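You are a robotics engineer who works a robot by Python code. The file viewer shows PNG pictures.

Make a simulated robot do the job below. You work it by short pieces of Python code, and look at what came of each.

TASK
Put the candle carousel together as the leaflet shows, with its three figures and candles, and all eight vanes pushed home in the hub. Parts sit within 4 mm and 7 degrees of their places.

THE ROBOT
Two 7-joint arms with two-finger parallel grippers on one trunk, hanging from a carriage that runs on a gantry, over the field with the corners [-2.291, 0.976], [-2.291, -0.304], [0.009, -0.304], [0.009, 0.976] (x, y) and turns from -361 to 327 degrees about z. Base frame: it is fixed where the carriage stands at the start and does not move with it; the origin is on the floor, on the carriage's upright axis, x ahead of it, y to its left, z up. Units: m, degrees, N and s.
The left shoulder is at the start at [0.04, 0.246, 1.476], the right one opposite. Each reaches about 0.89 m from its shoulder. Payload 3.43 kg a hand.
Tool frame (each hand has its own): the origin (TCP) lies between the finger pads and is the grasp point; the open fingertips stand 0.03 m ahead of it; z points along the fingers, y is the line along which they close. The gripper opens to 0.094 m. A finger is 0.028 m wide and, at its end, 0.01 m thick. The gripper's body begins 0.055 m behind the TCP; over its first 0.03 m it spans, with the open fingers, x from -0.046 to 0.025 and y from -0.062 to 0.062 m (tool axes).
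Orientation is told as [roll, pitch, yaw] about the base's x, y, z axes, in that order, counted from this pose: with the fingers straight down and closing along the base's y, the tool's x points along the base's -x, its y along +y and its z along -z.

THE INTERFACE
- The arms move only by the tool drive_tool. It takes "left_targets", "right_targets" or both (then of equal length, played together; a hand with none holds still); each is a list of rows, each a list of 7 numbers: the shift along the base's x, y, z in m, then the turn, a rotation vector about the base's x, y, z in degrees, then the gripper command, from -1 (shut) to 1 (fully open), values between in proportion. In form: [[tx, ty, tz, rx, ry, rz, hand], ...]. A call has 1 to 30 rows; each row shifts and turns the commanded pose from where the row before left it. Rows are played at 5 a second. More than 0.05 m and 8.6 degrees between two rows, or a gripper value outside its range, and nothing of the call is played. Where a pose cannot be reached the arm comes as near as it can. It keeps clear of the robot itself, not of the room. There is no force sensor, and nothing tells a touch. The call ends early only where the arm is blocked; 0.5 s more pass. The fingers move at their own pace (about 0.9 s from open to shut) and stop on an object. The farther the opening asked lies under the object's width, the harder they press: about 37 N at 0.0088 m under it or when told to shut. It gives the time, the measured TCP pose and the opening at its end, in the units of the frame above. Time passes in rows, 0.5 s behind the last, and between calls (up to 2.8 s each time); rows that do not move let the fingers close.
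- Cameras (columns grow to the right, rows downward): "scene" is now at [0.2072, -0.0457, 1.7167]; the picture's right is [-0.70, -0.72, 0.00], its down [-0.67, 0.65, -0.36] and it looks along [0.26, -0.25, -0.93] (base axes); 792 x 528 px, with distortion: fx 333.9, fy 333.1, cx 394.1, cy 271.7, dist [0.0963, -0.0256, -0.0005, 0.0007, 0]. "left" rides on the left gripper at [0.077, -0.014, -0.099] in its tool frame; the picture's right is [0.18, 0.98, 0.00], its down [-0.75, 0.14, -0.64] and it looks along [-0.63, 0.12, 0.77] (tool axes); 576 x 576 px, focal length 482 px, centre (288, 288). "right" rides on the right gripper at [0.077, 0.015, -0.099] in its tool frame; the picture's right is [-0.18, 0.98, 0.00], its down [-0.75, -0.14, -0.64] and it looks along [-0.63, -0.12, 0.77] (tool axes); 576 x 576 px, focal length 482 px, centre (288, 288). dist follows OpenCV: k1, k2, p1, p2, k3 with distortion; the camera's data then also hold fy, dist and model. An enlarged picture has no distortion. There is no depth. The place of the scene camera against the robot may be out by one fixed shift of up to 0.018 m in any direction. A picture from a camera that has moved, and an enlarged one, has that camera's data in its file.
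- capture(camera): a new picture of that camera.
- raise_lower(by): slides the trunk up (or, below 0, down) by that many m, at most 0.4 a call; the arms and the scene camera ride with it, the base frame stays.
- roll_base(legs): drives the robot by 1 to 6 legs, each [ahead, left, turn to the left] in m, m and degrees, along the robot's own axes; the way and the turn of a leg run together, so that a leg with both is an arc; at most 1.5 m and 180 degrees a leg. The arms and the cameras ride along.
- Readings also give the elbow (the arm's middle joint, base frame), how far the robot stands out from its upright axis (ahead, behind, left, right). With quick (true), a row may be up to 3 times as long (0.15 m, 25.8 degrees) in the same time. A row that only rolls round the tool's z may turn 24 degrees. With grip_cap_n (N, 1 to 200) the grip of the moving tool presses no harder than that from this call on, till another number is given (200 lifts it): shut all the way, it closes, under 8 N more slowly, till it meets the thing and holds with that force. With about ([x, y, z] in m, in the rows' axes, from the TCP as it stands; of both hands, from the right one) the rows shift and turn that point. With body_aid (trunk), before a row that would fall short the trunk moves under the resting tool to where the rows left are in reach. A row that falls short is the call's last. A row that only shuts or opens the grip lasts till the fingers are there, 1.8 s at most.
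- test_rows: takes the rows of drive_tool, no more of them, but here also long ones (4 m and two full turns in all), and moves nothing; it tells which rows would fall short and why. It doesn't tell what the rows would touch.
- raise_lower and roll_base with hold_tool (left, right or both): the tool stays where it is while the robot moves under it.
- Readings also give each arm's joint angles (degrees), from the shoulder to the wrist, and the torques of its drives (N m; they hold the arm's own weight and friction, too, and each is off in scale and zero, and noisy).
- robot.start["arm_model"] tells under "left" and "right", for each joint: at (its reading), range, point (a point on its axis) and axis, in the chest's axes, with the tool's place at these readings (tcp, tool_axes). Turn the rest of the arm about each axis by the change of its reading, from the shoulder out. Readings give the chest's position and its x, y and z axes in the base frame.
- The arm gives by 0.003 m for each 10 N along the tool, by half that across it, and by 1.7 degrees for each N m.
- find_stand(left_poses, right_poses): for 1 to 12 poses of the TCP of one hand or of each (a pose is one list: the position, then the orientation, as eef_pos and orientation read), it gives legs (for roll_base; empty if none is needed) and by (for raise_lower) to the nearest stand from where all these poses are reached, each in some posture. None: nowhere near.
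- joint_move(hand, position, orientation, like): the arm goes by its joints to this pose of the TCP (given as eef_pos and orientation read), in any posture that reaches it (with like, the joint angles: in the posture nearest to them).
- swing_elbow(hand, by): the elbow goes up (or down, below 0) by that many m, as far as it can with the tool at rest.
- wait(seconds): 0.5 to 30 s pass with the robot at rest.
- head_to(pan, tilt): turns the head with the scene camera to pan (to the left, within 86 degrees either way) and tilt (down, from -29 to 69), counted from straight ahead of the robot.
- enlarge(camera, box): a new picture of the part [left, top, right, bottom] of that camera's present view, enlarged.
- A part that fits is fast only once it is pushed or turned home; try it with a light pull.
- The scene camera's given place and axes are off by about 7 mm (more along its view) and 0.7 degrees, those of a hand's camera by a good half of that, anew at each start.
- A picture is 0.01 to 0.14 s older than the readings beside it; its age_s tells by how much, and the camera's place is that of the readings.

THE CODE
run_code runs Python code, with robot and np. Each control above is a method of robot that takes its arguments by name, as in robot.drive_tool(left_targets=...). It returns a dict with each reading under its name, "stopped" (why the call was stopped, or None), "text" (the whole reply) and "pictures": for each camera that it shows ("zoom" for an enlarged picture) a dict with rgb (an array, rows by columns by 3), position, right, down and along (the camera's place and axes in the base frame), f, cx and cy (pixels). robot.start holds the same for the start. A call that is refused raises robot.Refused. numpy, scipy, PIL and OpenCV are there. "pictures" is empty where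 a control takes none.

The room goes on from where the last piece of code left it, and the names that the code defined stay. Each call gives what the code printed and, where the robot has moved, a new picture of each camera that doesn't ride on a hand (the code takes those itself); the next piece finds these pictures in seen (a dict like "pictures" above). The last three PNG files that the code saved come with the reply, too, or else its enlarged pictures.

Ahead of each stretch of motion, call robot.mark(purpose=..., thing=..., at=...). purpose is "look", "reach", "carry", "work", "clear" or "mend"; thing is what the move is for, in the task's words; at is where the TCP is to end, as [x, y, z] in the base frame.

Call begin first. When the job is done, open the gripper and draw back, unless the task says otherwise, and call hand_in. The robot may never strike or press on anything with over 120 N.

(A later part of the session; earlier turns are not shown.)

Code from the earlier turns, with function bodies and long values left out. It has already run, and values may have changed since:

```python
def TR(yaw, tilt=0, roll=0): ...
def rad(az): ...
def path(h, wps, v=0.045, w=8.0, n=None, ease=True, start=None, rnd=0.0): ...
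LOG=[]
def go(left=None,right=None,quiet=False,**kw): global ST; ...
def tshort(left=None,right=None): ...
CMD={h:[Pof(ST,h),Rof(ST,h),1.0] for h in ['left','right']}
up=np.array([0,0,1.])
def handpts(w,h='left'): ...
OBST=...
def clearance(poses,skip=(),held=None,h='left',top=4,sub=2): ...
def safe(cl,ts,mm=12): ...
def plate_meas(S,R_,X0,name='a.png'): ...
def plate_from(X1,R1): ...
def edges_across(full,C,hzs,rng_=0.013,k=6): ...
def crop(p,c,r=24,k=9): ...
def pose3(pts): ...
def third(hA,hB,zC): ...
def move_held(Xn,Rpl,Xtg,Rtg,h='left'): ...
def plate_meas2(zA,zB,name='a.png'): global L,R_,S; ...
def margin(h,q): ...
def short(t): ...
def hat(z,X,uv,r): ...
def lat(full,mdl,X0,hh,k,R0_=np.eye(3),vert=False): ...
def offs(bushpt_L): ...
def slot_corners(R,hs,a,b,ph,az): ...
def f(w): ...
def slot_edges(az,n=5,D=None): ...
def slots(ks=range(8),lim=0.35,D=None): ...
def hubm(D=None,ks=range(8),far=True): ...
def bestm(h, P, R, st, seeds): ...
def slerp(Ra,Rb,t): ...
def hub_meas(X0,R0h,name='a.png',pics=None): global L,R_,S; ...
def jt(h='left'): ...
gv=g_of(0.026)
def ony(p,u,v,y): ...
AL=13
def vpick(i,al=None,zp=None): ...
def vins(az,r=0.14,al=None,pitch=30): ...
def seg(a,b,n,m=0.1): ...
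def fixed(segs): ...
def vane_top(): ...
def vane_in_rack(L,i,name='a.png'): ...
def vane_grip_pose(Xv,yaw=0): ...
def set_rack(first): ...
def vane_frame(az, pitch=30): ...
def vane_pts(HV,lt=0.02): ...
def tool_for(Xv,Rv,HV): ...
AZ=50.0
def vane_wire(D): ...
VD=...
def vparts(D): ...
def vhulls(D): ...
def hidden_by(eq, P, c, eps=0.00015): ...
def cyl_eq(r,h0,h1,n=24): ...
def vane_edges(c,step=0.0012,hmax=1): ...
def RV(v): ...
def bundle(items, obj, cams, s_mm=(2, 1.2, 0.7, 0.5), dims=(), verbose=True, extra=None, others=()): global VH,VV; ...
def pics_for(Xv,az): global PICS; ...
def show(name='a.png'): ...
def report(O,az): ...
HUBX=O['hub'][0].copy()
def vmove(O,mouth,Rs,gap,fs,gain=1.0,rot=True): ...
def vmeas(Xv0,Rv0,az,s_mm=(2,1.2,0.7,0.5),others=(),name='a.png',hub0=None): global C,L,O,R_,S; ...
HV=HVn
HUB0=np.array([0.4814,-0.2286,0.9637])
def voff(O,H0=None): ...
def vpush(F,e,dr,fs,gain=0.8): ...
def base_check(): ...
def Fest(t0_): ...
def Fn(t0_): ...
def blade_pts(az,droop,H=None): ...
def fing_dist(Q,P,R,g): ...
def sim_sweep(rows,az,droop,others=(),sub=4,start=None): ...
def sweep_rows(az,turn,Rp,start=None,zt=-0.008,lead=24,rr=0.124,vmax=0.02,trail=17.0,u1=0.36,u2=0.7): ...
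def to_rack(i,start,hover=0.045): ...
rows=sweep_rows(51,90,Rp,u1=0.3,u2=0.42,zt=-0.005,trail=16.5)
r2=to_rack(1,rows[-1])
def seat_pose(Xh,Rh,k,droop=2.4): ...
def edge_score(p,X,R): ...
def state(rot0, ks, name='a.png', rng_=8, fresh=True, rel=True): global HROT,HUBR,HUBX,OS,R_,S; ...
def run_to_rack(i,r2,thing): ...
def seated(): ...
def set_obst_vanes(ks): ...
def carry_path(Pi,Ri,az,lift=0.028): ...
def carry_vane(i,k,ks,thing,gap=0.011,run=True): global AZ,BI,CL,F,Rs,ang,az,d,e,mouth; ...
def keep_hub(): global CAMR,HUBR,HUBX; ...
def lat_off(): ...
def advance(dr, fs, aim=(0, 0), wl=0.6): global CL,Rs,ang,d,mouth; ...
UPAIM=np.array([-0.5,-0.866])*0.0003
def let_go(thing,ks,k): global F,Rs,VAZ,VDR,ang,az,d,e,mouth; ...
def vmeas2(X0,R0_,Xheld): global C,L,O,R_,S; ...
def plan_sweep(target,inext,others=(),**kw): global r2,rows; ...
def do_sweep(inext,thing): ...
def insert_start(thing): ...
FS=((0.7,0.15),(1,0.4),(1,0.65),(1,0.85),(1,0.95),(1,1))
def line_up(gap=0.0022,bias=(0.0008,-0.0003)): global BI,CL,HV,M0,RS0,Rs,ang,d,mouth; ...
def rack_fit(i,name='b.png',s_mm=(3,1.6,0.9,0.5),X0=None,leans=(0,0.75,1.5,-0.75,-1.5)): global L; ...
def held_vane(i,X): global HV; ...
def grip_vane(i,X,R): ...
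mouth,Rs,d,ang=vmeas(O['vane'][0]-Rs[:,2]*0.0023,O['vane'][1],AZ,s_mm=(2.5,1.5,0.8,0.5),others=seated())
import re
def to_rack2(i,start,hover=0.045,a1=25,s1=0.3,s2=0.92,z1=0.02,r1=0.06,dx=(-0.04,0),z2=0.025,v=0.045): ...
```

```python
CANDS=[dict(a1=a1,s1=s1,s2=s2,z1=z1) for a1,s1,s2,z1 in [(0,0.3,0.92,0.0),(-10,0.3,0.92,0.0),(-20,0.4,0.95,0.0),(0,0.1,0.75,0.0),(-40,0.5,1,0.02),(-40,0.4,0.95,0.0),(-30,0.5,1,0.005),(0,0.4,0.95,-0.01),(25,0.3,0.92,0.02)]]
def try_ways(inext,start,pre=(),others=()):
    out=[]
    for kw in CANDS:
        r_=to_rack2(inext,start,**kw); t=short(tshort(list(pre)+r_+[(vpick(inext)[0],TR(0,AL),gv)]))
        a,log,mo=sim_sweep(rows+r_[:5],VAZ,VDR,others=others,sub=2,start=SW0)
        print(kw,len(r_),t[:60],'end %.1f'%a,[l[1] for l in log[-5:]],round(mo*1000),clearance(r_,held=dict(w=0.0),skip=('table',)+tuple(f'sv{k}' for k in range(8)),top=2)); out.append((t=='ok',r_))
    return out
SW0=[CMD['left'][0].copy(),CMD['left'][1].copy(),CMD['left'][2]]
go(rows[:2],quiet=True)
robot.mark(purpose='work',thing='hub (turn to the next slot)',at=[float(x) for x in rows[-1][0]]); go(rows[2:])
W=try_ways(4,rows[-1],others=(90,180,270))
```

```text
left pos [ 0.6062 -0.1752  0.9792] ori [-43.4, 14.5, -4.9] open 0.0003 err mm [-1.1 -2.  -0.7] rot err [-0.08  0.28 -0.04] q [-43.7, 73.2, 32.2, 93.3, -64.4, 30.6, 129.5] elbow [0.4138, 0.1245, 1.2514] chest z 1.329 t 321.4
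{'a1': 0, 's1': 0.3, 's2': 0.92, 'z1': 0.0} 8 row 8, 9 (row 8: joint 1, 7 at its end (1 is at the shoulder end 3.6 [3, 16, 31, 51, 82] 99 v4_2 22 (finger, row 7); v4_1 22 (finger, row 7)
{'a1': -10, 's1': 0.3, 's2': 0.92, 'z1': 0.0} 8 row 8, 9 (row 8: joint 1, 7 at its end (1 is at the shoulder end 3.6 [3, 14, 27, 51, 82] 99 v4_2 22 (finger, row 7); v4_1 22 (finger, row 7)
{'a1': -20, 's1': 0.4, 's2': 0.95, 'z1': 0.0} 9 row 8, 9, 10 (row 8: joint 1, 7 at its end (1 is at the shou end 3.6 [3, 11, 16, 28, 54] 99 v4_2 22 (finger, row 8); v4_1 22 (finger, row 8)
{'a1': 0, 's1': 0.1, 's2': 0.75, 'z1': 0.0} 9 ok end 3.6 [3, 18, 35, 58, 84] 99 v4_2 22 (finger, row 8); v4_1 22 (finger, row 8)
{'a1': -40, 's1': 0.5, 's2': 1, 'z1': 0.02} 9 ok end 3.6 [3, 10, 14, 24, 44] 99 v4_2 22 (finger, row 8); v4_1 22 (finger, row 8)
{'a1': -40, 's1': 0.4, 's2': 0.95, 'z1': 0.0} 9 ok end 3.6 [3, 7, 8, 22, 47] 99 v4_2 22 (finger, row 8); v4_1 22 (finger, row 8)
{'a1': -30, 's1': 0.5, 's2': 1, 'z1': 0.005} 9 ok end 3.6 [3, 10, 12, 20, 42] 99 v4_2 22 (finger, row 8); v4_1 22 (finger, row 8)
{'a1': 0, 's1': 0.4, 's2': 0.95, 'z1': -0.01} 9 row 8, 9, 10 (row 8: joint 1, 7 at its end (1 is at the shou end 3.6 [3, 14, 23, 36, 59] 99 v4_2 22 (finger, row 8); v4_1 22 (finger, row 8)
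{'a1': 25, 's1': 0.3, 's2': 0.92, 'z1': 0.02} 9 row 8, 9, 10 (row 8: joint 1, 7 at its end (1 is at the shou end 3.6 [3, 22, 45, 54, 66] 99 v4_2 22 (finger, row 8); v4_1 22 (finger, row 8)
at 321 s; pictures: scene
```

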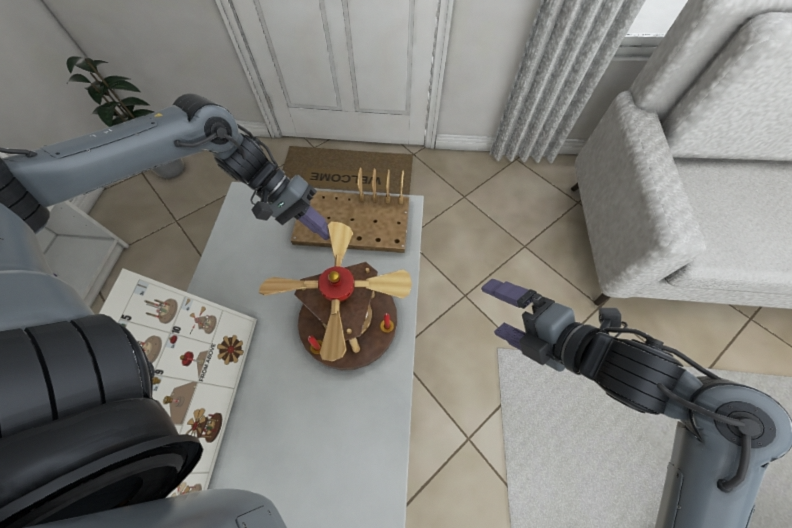

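```python
r2=W[4][1]
print(short(tshort(r2+[(vpick(4)[0],TR(0,AL),gv),(vpick(4)[0]-up*0.012,TR(0,AL),gv)])))
run_to_rack(4,r2,'fifth vane')
state(97,[0,2,4,6]); HUBX[2]=0.9637
X,R,Xg=rack_fit(4)
```

```text
ok
ok
left pos [ 0.8525 -0.2144  0.9283] ori [-0.3, -13.0, 0.0] open 0.0262 err mm [-4.4  1.1  1.1] rot err [-0.29  0.   -0.07] q [58.6, 51.2, -47.6, 33.3, -68.4, -27.2, 101.9] elbow [0.5326, -0.1024, 1.2294] chest z 1.3308 t 325.2
hub [ 0.4814 -0.2293  0.962 ] rot 96.4 tilt [-0.17 -0.6 ]
  slot 0 az 96 gap 0.76 [-2.9  2.5  0.5]
  slot 2 az 186 gap 0.92 [-2.5  2.1  0.1]
  slot 4 az 276 gap 0.47 [-2.1  2.1 -0.1]
  slot 6 az 6 gap 0.25 [-2.3  2.1 -0.6]
left/vane 76 0.04; left/vane 89 0.04 | cams {}
vane [ 0.8659 -0.2135  0.7606] [ 1.44 -0.17 -0.02] grip point in hand [ 1.8 -1.4 62.8]
at 325 s; pictures: scene, a.png, b.png
```

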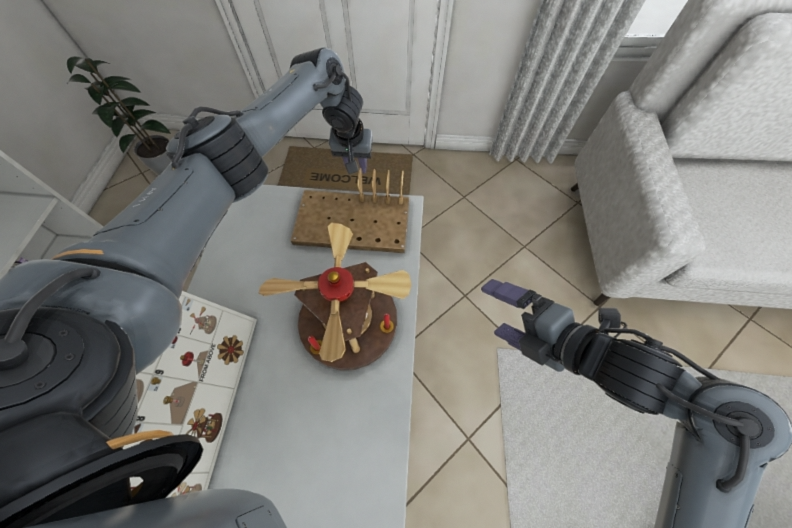

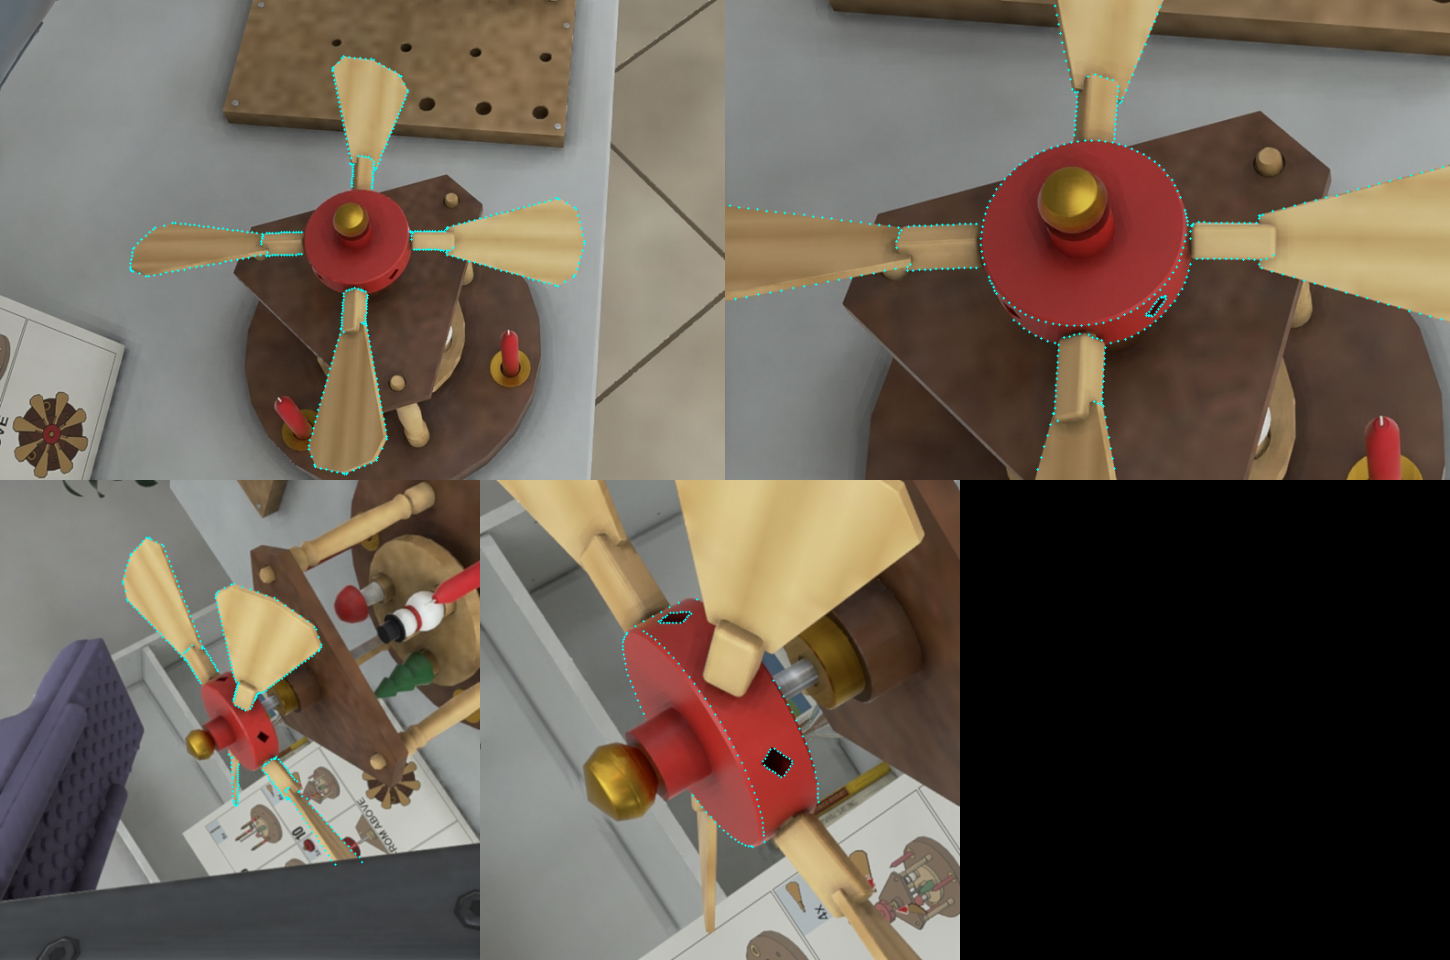

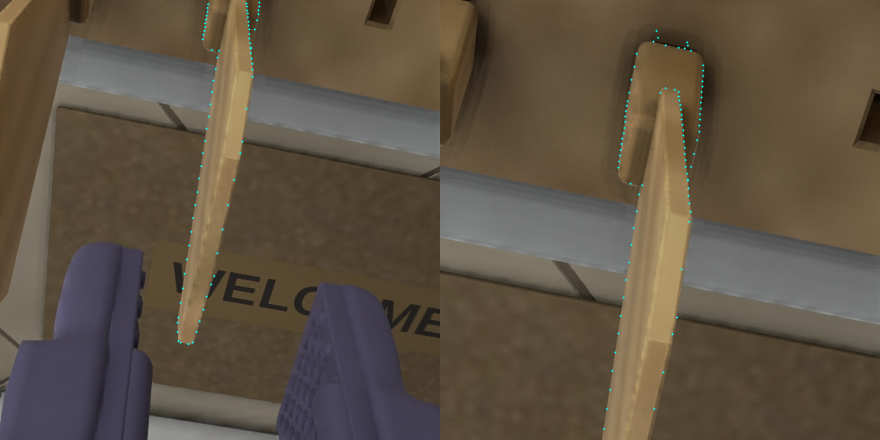

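```python
grip_vane(4,X,R)
```

```text
left pos [ 0.8567 -0.2144  0.8863] ori [0.3, -13.0, -0.1] open 0.0262 err mm [-3.4  0.3  0.9] rot err [ 0.01  0.01 -0.05] q [59.7, 45.2, -49.0, 20.2, -61.2, -25.1, 93.2] elbow [0.5328, -0.1376, 1.2205] chest z 1.3308 t 326.4
left/vane 48 0.04; left/vane 76 0.05 | cams {}
vane [ 0.8664 -0.2128  0.7611] [ 1.45 -0.11 -0.07] grip point in hand [-3.7 -2.9 22.4]
off [ 1.1 -1.   1.9]
left pos [ 0.8575 -0.2145  0.8878] ori [0.3, -13.0, -0.1] open 0.0021 err mm [-2.6  0.2  2.4] rot err [ 0.01  0.01 -0.05] q [59.9, 45.0, -49.1, 19.8, -61.1, -25.2, 93.0] elbow [0.5305, -0.1395, 1.22] chest z 1.3308 t 327.1
left/vane 19 0.02; left/vane 76 0.03 | cams {}
vane [ 0.866  -0.214   0.7617] [ 0.28  0.25 -0.27] grip point in hand [-4.2  0.3 21.9]
[0.0202 0.0001 0.1245] 13.353804172339304 0.0021
at 327 s; pictures: scene, b.png
```

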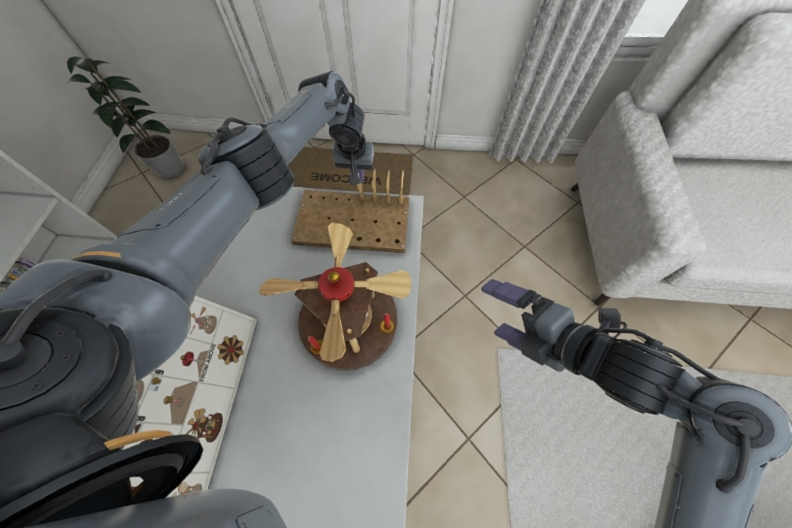

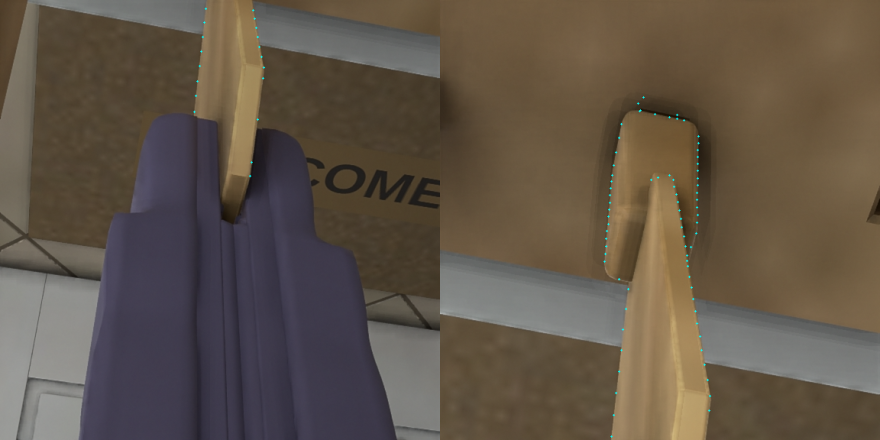

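```python
carry_vane(4,7,[0,2,4,6],'fifth vane',gap=0.008,run=False)
Xv=HUBX+Rs[:,2]*(0.035+0.008+VD['lt']); Pi,Ri=tool_for(Xv,Rs,HV); p=carry_path(Pi,Ri,AZ)
for P,R__,g in p:
    tip=P+R__@(HV['p']-HV['R'][:,2]*VD['lt'])-HUB0
    print(np.round(P,3),'tenon r %.3f az %.0f z %.3f'%(np.hypot(*tip[:2]),np.degrees(np.arctan2(tip[1],tip[0])),tip[2]))
```

```text
az 51.4 17 ok hubd 4 (vane, row 16); sv6_4 7 (vane, row 12); sv6_3 8 (vane, row 13); sv6_2 13 (vane, row 13); v5_2 18 (finger, row 0); v5_1 18 (finger, row 0)
[ 0.857 -0.215  0.892] tenon r 0.385 az 2 z -0.217
[ 0.857 -0.215  0.902] tenon r 0.385 az 2 z -0.207
[ 0.857 -0.215  0.916] tenon r 0.385 az 2 z -0.193
[ 0.853 -0.208  0.936] tenon r 0.374 az 2 z -0.173
[ 0.839 -0.192  0.955] tenon r 0.350 az 2 z -0.152
[ 0.822 -0.174  0.962] tenon r 0.323 az 3 z -0.140
[ 0.805 -0.156  0.969] tenon r 0.295 az 4 z -0.126
[ 0.788 -0.137  0.976] tenon r 0.269 az 5 z -0.110
[ 0.771 -0.119  0.983] tenon r 0.243 az 7 z -0.092
[ 0.754 -0.101  0.99 ] tenon r 0.219 az 10 z -0.072
[ 0.727 -0.093  0.987] tenon r 0.185 az 11 z -0.061
[ 0.7   -0.085  0.983] tenon r 0.153 az 14 z -0.049
[ 0.673 -0.077  0.979] tenon r 0.122 az 19 z -0.035
[ 0.646 -0.069  0.976] tenon r 0.095 az 27 z -0.021
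[ 0.619 -0.062  0.972] tenon r 0.073 az 42 z -0.006
[ 0.601 -0.067  0.97 ] tenon r 0.056 az 51 z 0.000
[ 0.592 -0.078  0.97 ] tenon r 0.042 az 51 z 0.000
at 327 s; pictures: scene
```

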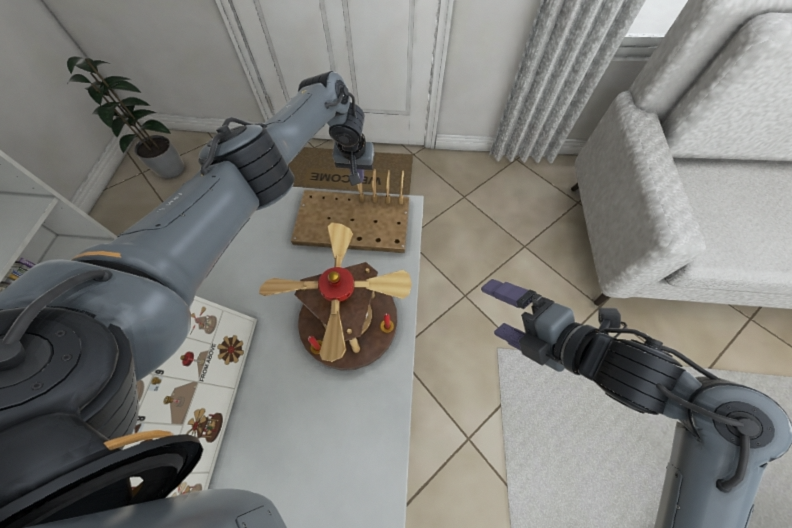

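```python
CP=dict(mo=(0.025,0.03,0.03),rm=0.025,um=0.55,side=0.0)
def carry_path(Pi,Ri,az,lift=0.028):
    P0,R0c,_=CMD['left']; rows=[(P0+up*z,R0c,-1) for z in (0.004,0.014,lift)]
    Pm=Pi+rad(az)*CP['rm']+rad(az+90)*CP['side']; A=P0+up*(lift+0.035)+[-0.008,0.012,0]
    mid=(A+Pm)/2+CP['mo']
    return rows+path('left',[(A,slerp(R0c,Ri,0.08),-1),(mid,slerp(R0c,Ri,CP['um']),-1),(Pm,Ri,-1),(Pi,Ri,-1)],start=rows[-1],v=0.042,w=8)
for mo,rm,um,side in [((0.025,0.06,0.03),0.035,0.55,0),((0.01,0.065,0.035),0.04,0.55,0),((0.02,0.07,0.03),0.045,0.6,0),((0.0,0.06,0.05),0.035,0.5,0)]:
    CP=dict(mo=mo,rm=rm,um=um,side=side); print(CP); carry_vane(4,7,[0,2,4,6],'fifth vane',gap=0.008,run=False)
```

```text
{'mo': (0.025, 0.06, 0.03), 'rm': 0.035, 'um': 0.55, 'side': 0}
az 51.4 17 ok hubd 4 (vane, row 16); sv6_4 18 (vane, row 12); v5_2 18 (finger, row 0); v5_1 18 (finger, row 0); v5_0 20 (finger, row 0); sv6_3 21 (vane, row 13)
{'mo': (0.01, 0.065, 0.035), 'rm': 0.04, 'um': 0.55, 'side': 0}
az 51.4 17 ok hubd 4 (vane, row 16); v5_2 18 (finger, row 0); v5_1 18 (finger, row 0); v5_0 20 (finger, row 0); v5_3 21 (finger, row 0); sv6_4 22 (vane, row 12)
{'mo': (0.02, 0.07, 0.03), 'rm': 0.045, 'um': 0.6, 'side': 0}
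az 51.4 17 ok hubd 4 (vane, row 16); v5_2 18 (finger, row 0); v5_1 18 (finger, row 0); v5_0 20 (finger, row 0); v5_3 21 (finger, row 0); sv6_4 24 (vane, row 12)
{'mo': (0.0, 0.06, 0.05), 'rm': 0.035, 'um': 0.5, 'side': 0}
az 51.4 17 ok hubd 4 (vane, row 16); v5_2 18 (finger, row 0); v5_1 18 (finger, row 0); sv6_4 20 (vane, row 12); v5_0 20 (finger, row 0); v5_3 21 (finger, row 0)
at 327 s; pictures: scene
```

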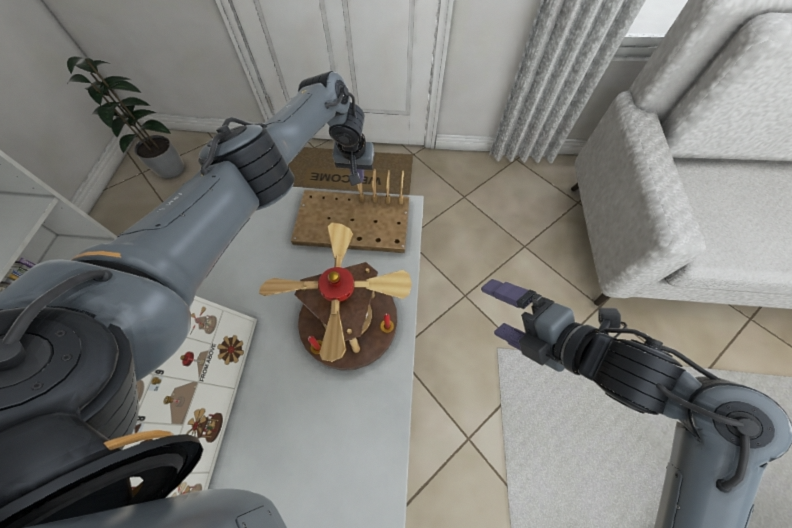

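```python
CP=dict(mo=(0.02,0.07,0.03),rm=0.045,um=0.6,side=0)
print(list(OBST))
carry_vane(4,7,[0,2,4,6],'fifth vane',gap=0.008,run=False)
Xv=HUBX+Rs[:,2]*(0.035+0.008+VD['lt']); Pi,Ri=tool_for(Xv,Rs,HV); p=carry_path(Pi,Ri,AZ)
cl=clearance(p,held=vane_pts(HV),skip=('table','rack','v5','v6','v7','hubd'),top=8,sub=3); print(cl)
if int(cl.split()[1])>=18: carry_vane(4,7,[0,2,4,6],'fifth vane',gap=0.008)
```

```text
['shaft', 'base', 'tt', 'boss', 'mush', 'tree', 'snow', 'pB', 'pA', 'pC', 'cC', 'cA', 'cB', 'top_0', 'top_A0', 'top_A1', 'top_B0', 'top_B1', 'top_C0', 'top_C1', 'topboss', 'bushh', 'hubd', 'knob', 'v5_0', 'v5_1', 'v5_2', 'v5_3', 'v5_4', 'v6_0', 'v6_1', 'v6_2', 'v6_3', 'v6_4', 'v7_0', 'v7_1', 'v7_2', 'v7_3', 'v7_4', 'sv0_0', 'sv0_1', 'sv0_2', 'sv0_3', 'sv0_4', 'sv2_0', 'sv2_1', 'sv2_2', 'sv2_3', 'sv2_4', 'sv4_0', 'sv4_1', 'sv4_2', 'sv4_3', 'sv4_4', 'sv6_0', 'sv6_1', 'sv6_2', 'sv6_3', 'sv6_4']
az 51.4 17 ok hubd 4 (vane, row 16); v5_2 18 (finger, row 0); v5_1 18 (finger, row 0); v5_0 20 (finger, row 0); v5_3 21 (finger, row 0); sv6_4 24 (vane, row 12)
sv6_4 24 (vane, row 12); sv6_0 24 (vane, row 16); sv0_0 25 (vane, row 16); knob 28 (vane, row 16); sv6_3 29 (vane, row 13); sv6_1 30 (vane, row 16); sv0_1 31 (vane, row 16); shaft 35 (vane, row 16)
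az 51.4 17 ok hubd 4 (vane, row 16); v5_2 18 (finger, row 0); v5_1 18 (finger, row 0); v5_0 20 (finger, row 0); v5_3 21 (finger, row 0); sv6_4 24 (vane, row 12)
left pos [ 0.5912 -0.0791  0.9699] ori [-81.8, 29.2, -23.0] open 0.0021 err mm [-1.  -1.2 -0.4] rot err [-0.07  0.05 -0.04] q [41.8, 79.7, -96.0, 55.9, -56.6, 103.1, 102.4] elbow [0.4823, 0.0554, 1.2629] chest z 1.3319 t 331.4
left/hub 71 0.16; left/vane 92 0.05; left/vane 61 0.04; scene/hub 146 0.05; scene/vane 100 0.08; scene/vane 122 0.06; right/hub 146 0.06; right/vane 68 0.06 | cams {'left': ([0.7, -0.9, -1.5], [0.12, 0.39, 0.16]), 'right': ([0.6, -2.4, -1.1], [-0.01, -0.19, 0.15])}
in hand [ 19.68   0.11 124.06] [ 0.   -0.06 -0.17]
slot az 51.7 hub [ 0.481  -0.2296  0.9633] tilt [-0.16 -0.49] | tip (x,y,gap) mm [ 1.9   0.62 10.57] ang [0.09 0.07 0.44] shoulder gap 29.24
at 331 s; pictures: scene, a.png
```

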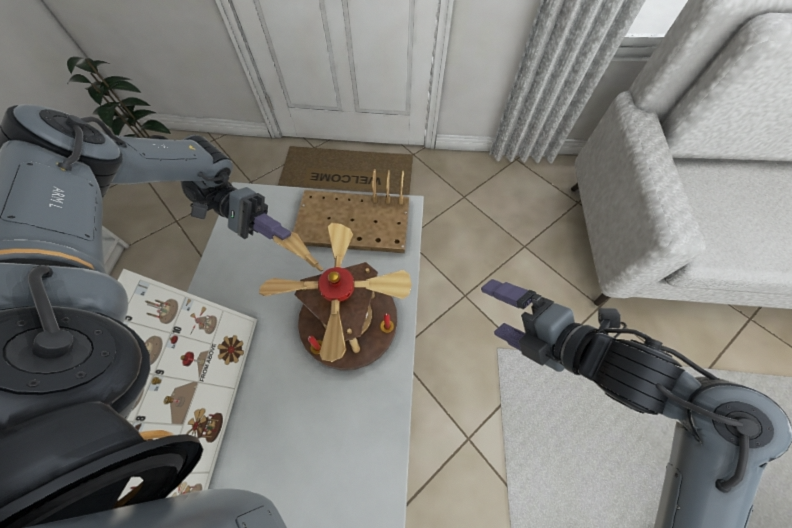

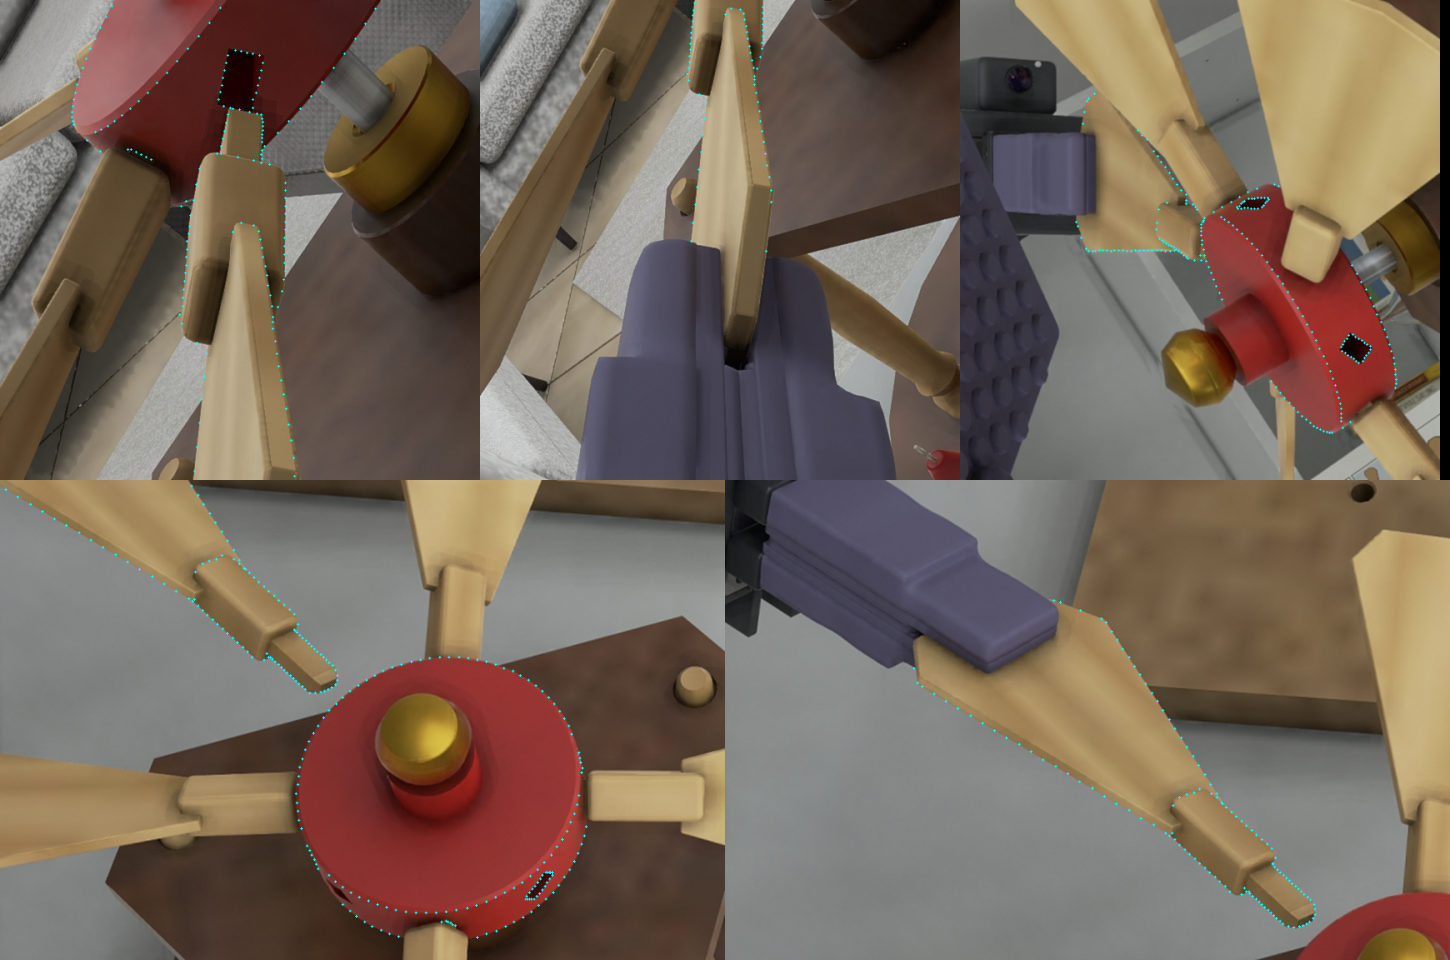

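```python
vmeas.__defaults__=((3,1.9,1.1,0.7,0.5),(),'a.png',None)
insert_start('fifth vane')
```

```text
left pos [ 0.5858 -0.0841  0.97  ] ori [-81.7, 29.2, -23.0] open 0.0021 err mm [ 0.3 -1.3 -1.8] rot err [ 0.01  0.02 -0.09] q [40.8, 79.9, -94.1, 57.4, -60.5, 101.9, 99.1] elbow [0.4807, 0.0572, 1.2641] chest z 1.3319 t 332.3
left/hub 63 0.15; left/vane 91 0.04; left/vane 46 0.04; scene/hub 146 0.05; scene/vane 90 0.05; scene/vane 111 0.04; right/hub 146 0.06; right/vane 63 0.09 | cams {'left': ([1.3, 0.3, -1.4], [0.32, 0.31, 0.16]), 'right': ([0.6, -2.5, -1.1], [-0.01, -0.2, 0.14])}
in hand [ 19.74   0.09 123.66] [-0.03 -0.05  0.02]
slot az 51.7 hub [ 0.4809 -0.2296  0.9632] tilt [-0.16 -0.49] | tip (x,y,gap) mm [0.13 0.99 2.53] ang [ 0.18 -0.04  0.53] shoulder gap 21.21
steer [-0.08 -0.59]
[0.5821, -0.0888, 0.9716] [5.2, 17.63, 6.09, -2.18, -0.37, 0.97, -0.09]
left/hub 47 0.10; left/vane 78 0.04; left/vane 49 0.04; scene/hub 145 0.05; scene/vane 81 0.05; scene/vane 101 0.05; right/hub 146 0.06; right/vane 62 0.08 | cams {'left': ([0.5, -0.0, -1.0], [0.34, 0.21, 0.27]), 'right': ([0.5, -2.4, -1.1], [-0.01, -0.21, 0.14])}
in hand [ 19.9    0.06 123.35] [-0.08  0.12 -0.02]
slot az 51.7 hub [ 0.4809 -0.2295  0.9632] tilt [-0.16 -0.46] | tip (x,y,gap) mm [-0.28 -0.19 -3.57] ang [0.17 0.06 0.39] shoulder gap 15.11
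tip off -0.41 -0.17 hub shift [-0.11 -0.01  0.1 ]
at 334 s; pictures: scene, a.png
```

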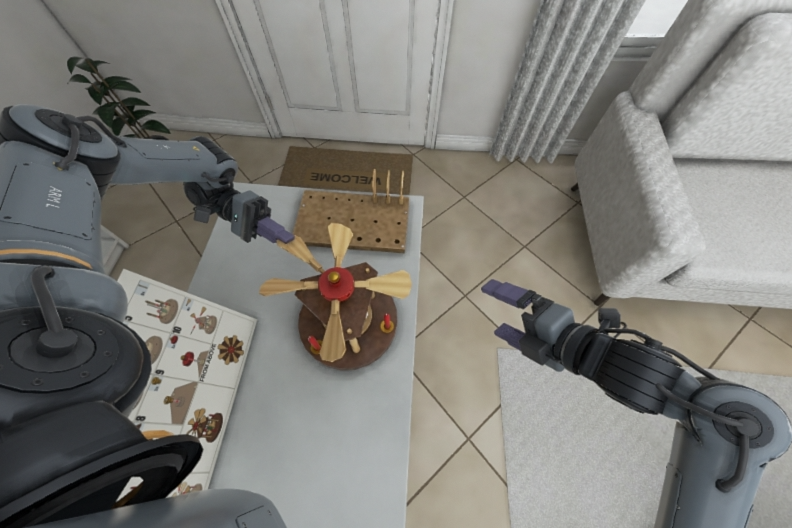

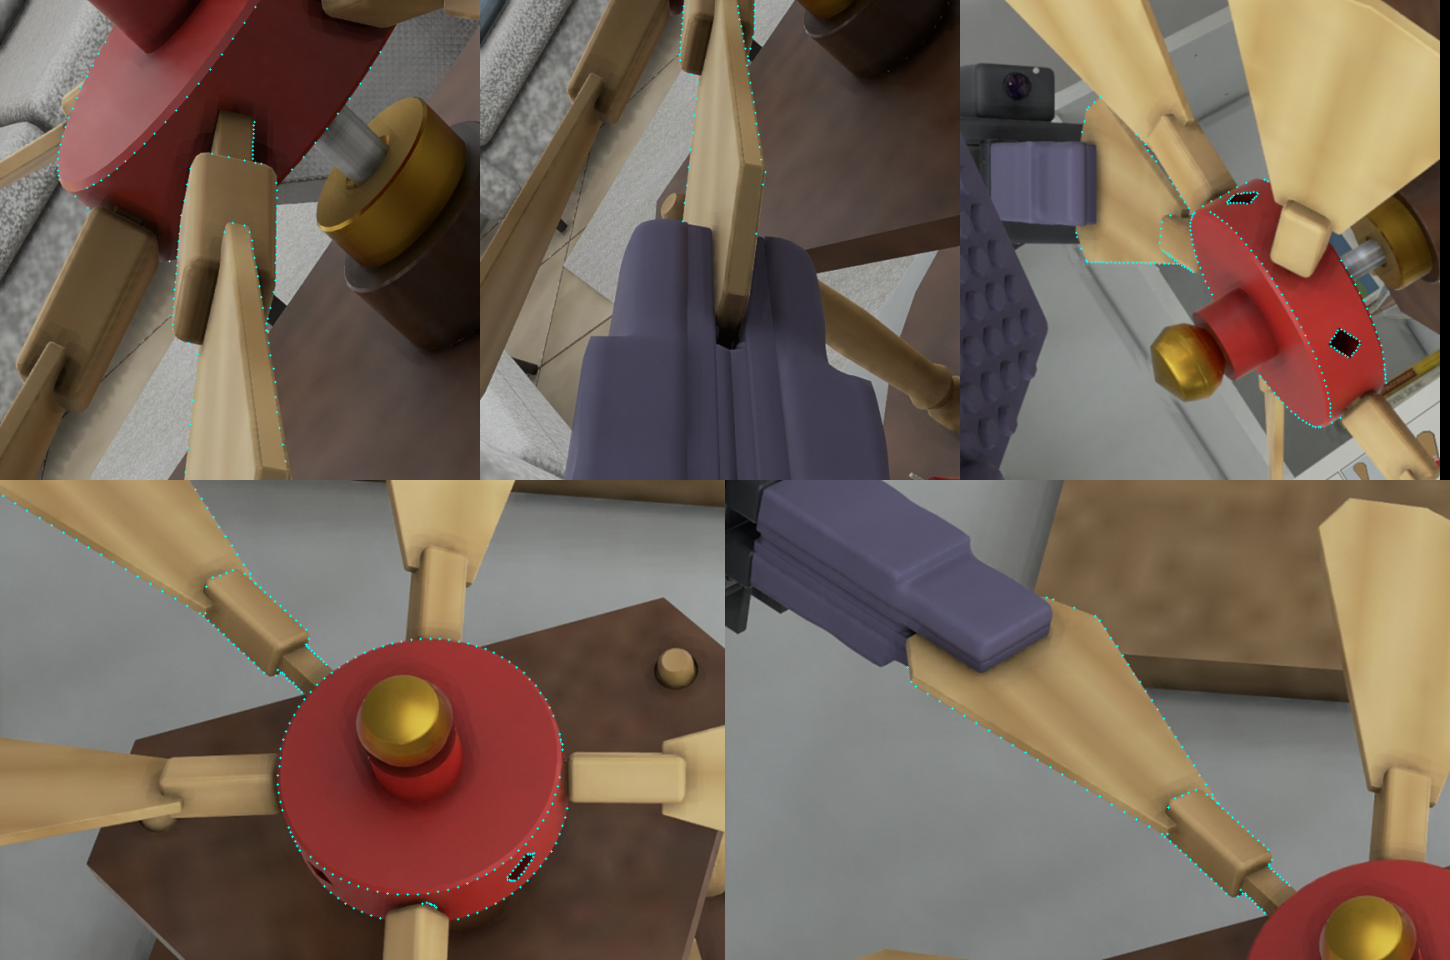

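```python
advance(d[2]+VD['lt']+0.0012,FS,aim=UPAIM)
```

```text
steer [ 0.1  -0.12]
[0.5726, -0.1022, 0.9719] [6.27, 17.86, 5.87, -2.01, -0.45, 1.1, -0.06]
left/hub 51 0.06; left/vane 65 0.03; left/vane 46 0.03; scene/hub 146 0.05; scene/vane 59 0.05; scene/vane 76 0.05; right/hub 146 0.06; right/vane 44 0.06 | cams {'left': ([0.6, -0.2, -1.4], [0.33, 0.17, 0.18]), 'right': ([0.6, -2.5, -1.1], [-0.01, -0.21, 0.14])}
in hand [ 19.98   0.07 123.24] [-0.16  0.27 -0.13]
slot az 51.7 hub [ 0.4805 -0.2302  0.9632] tilt [-0.33 -0.86] | tip (x,y,gap) mm [ -0.51  -0.51 -18.58] ang [-0.19  0.27  0.15] shoulder gap 0.10
tip off -0.56 -0.60 hub shift [ 0.01  0.   -0.7 ]
at 335 s; pictures: scene, a.png
```

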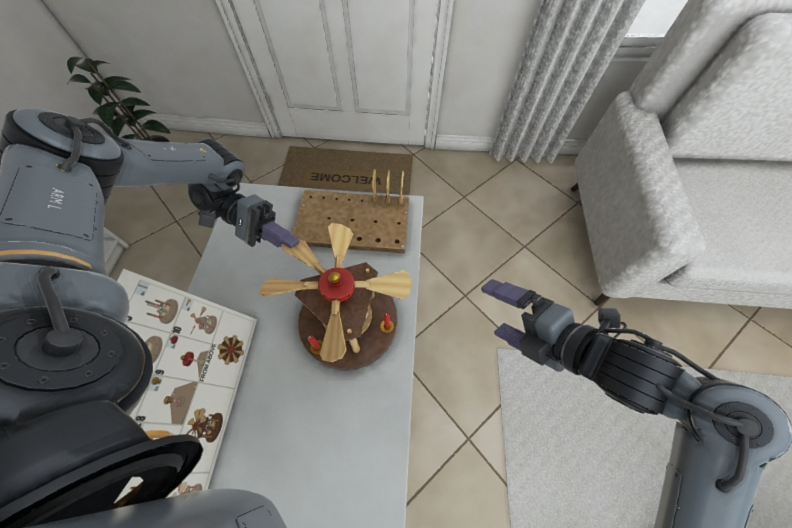

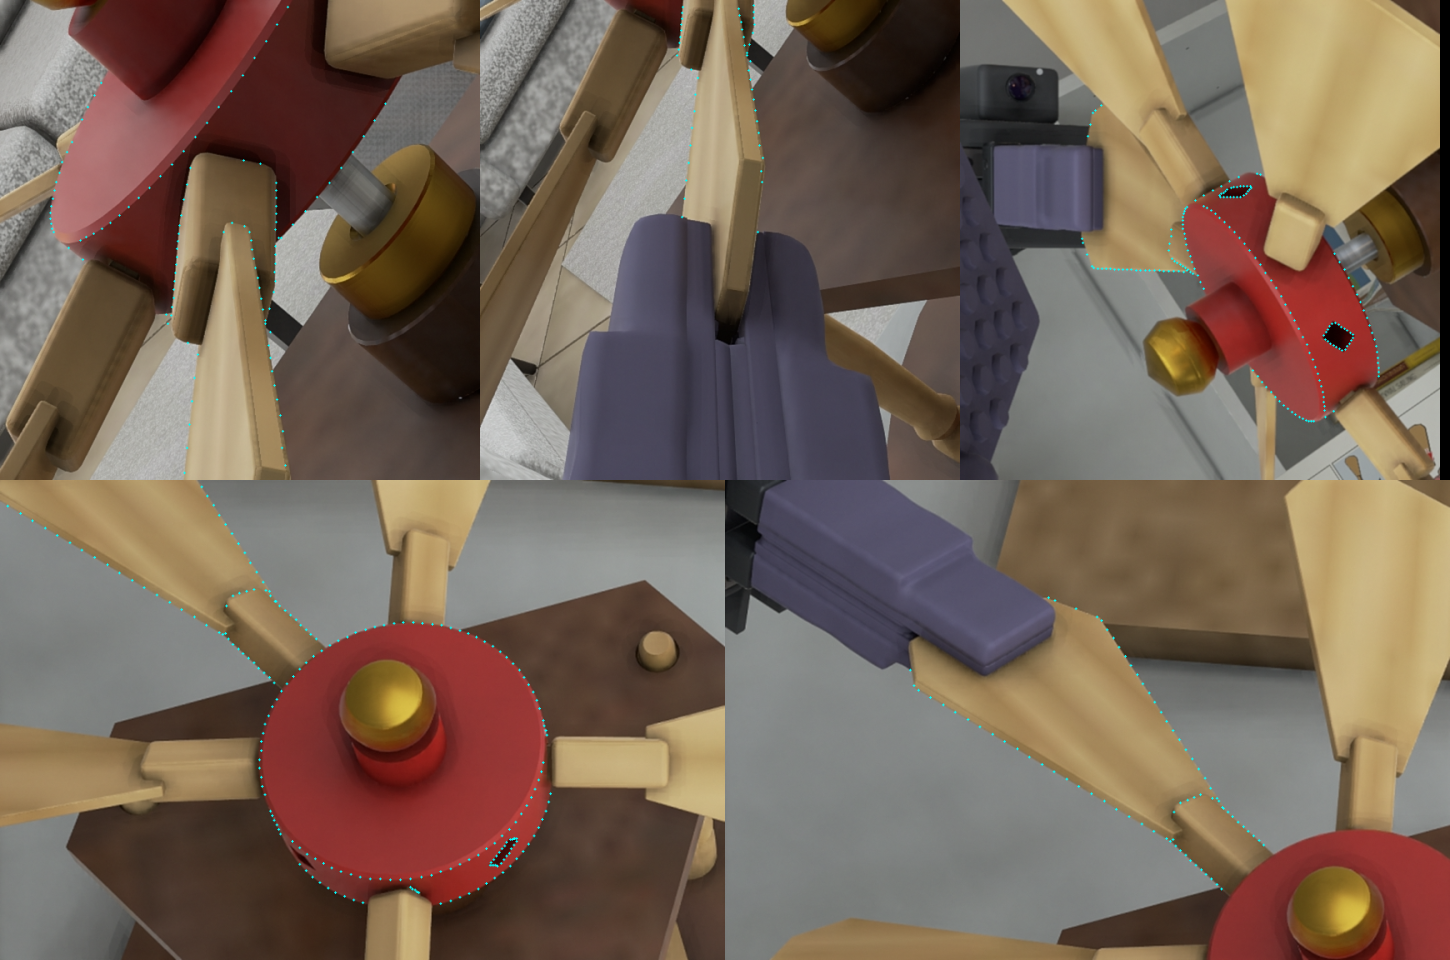

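```python
let_go('fifth vane',[0,2,4,6,7],7)
print(VAZ,VDR)
ok=plan_sweep(-39.5,5,others=(45,135,225,315))
```

```text
left/hub 54 0.09; left/vane 61 0.04; left/vane 66 0.04; scene/hub 152 0.05; scene/vane 61 0.07; scene/vane 84 0.05; right/hub 146 0.06; right/vane 35 0.10 | cams {'left': ([1.2, 0.8, -1.3], [0.35, 0.28, 0.13]), 'right': ([0.7, -2.5, -1.2], [-0.02, -0.2, 0.15])}
slot az 51.7 hub [ 0.4813 -0.2294  0.963 ] tilt [ 0.26 -0.2 ] | tip (x,y,gap) mm [ -0.7   -0.61 -18.15] ang [-2.43  2.48  0.23] shoulder gap 0.49
vane az 50.8 elev -3.36 pitch 30.5 | tip r 16.17 t 0.11 z 0.19 | hub shift [-0.68 -0.45 -0.69]
50.76510416203194 3.355849198733845
20 9 end -41.98489583796806 neighbour 13 [(np.float64(50.8), 9), (np.float64(50.8), 9), (np.float64(50.8), 21), (np.float64(50.8), 28), (np.float64(50.8), 24), (np.float64(50.8), 20), (np.float64(50.8), 4), (np.float64(45.8), 2), (np.float64(37.8), 2)] ok v5_2 22 (finger, row 28); v5_1 22 (finger, row 28); v6_2 25 (finger, row 28)
at 336 s; pictures: scene, a.png
```

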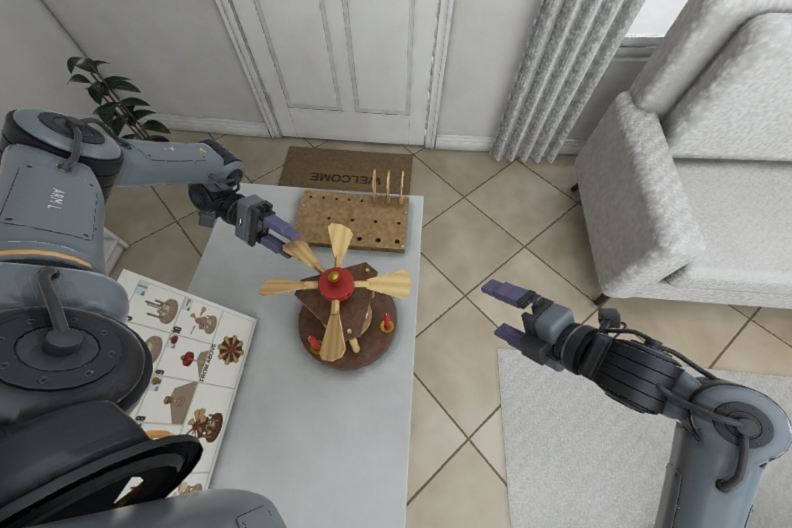

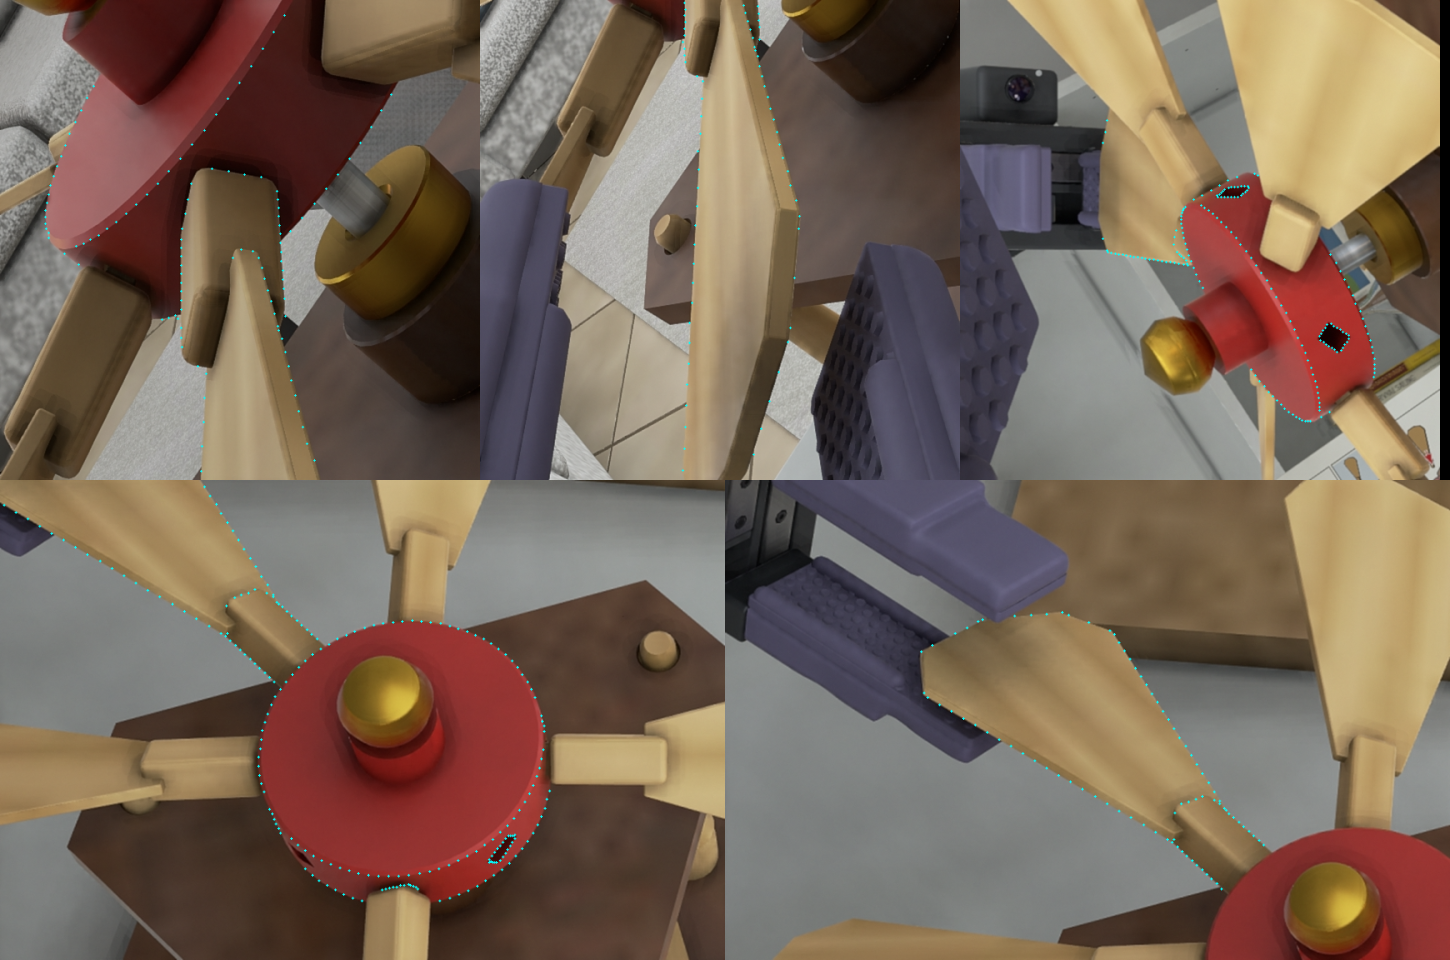

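```python
def body_gap(rws,others,az=None):
    az=VAZ if az is None else az
    a,log,mo=sim_sweep(rws,az,VDR,others=others,sub=2); best={}
    for j,((P,R,g),(aj,_)) in enumerate(zip(rws,log)):
        B=np.vstack([blade_pts(aj+o,2.5) for o in (0,)+tuple(others)]); w=max((g+1)/2*0.094,0.0)
        for nm,Q,r in handpts(w,'left'):
            Q=P+Q@R.T; dd=np.sqrt(((Q[:,None]-B[None])**2).sum(-1)).min()-r
            if dd<best.get(nm,(9,))[0]: best[nm]=(round(dd,4),j)
    print('end',round(a,1),'finger-neighbour',round(mo*1000),best)
body_gap(rows+r2,(45,135,225,315))
for j in range(len(rows)-2,len(rows+r2)):
    P,R__,g=(rows+r2)[j]; print(j,round(fing_dist(blade_pts(-42+45,2.5),P,R__,g)*1000),round(fing_dist(blade_pts(-38+45,2.5),P,R__,g)*1000),end=' | ')
```

```text
end -42.0 finger-neighbour 13 {'finger': (np.float64(0.0021), 14), 'body': (np.float64(0.0122), 18), 'box': (np.float64(0.0326), 19), 'wrist': (np.float64(0.0514), 19), 'wrist6': (np.float64(0.0943), 18), 'cam': (np.float64(0.083), 13), 'rod': (np.float64(0.09), 14)}
18 14 8 | 19 12 7 | 20 24 25 | 21 27 32 | 22 31 37 | 23 52 56 | 24 82 84 | 25 112 114 | 26 137 137 | 27 159 160 | 28 185 186 |
at 336 s; pictures: none, as the robot has not moved
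```

```python
do_sweep(5,'sixth vane')
state(7,[0,2,4,6,7]); HUBX[2]=0.9637
X,R,Xg=rack_fit(5)
```

```text
left pos [ 0.6017 -0.2625  0.9785] ori [-43.9, 15.7, -5.1] open 0.0 err mm [ 0.6 -0.8 -1.1] rot err [-0.31  0.05  0.02] q [-16.1, 79.0, -0.3, 97.1, -52.4, 28.0, 143.1] elbow [0.455, 0.0936, 1.2627] chest z 1.3329 t 343.8
ok
left pos [ 0.8577 -0.256   0.9257] ori [-0.4, -13.1, 0.0] open 0.0259 err mm [ 0.8 -0.5 -1.5] rot err [-0.39 -0.1  -0.09] q [66.3, 44.3, -59.3, 23.7, -66.0, -21.9, 103.1] elbow [0.5359, -0.1538, 1.241] chest z 1.3313 t 346.3
hub [ 0.4821 -0.2295  0.9619] rot 5.2 tilt [ 1.8  -2.27]
  slot 0 az 5 gap 0.46 [-2.6  2.4  0.9]
  slot 2 az 95 gap 0.66 [-2.9  2.4  0.5]
  slot 4 az 185 gap 0.98 [-2.4  2.   0.1]
  slot 6 az 275 gap 0.58 [-2.1  1.9  0.4]
  slot 7 az 320 gap 0.48 [-2.   1.9 -0.6]
left/vane 74 0.04; left/vane 88 0.04 | cams {}
vane [ 0.8656 -0.2529  0.7616] [ 1.55 -0.08 -0.08] grip point in hand [ 4.8 -0.6 59.2]
at 346 s; pictures: scene, a.png, b.png
```

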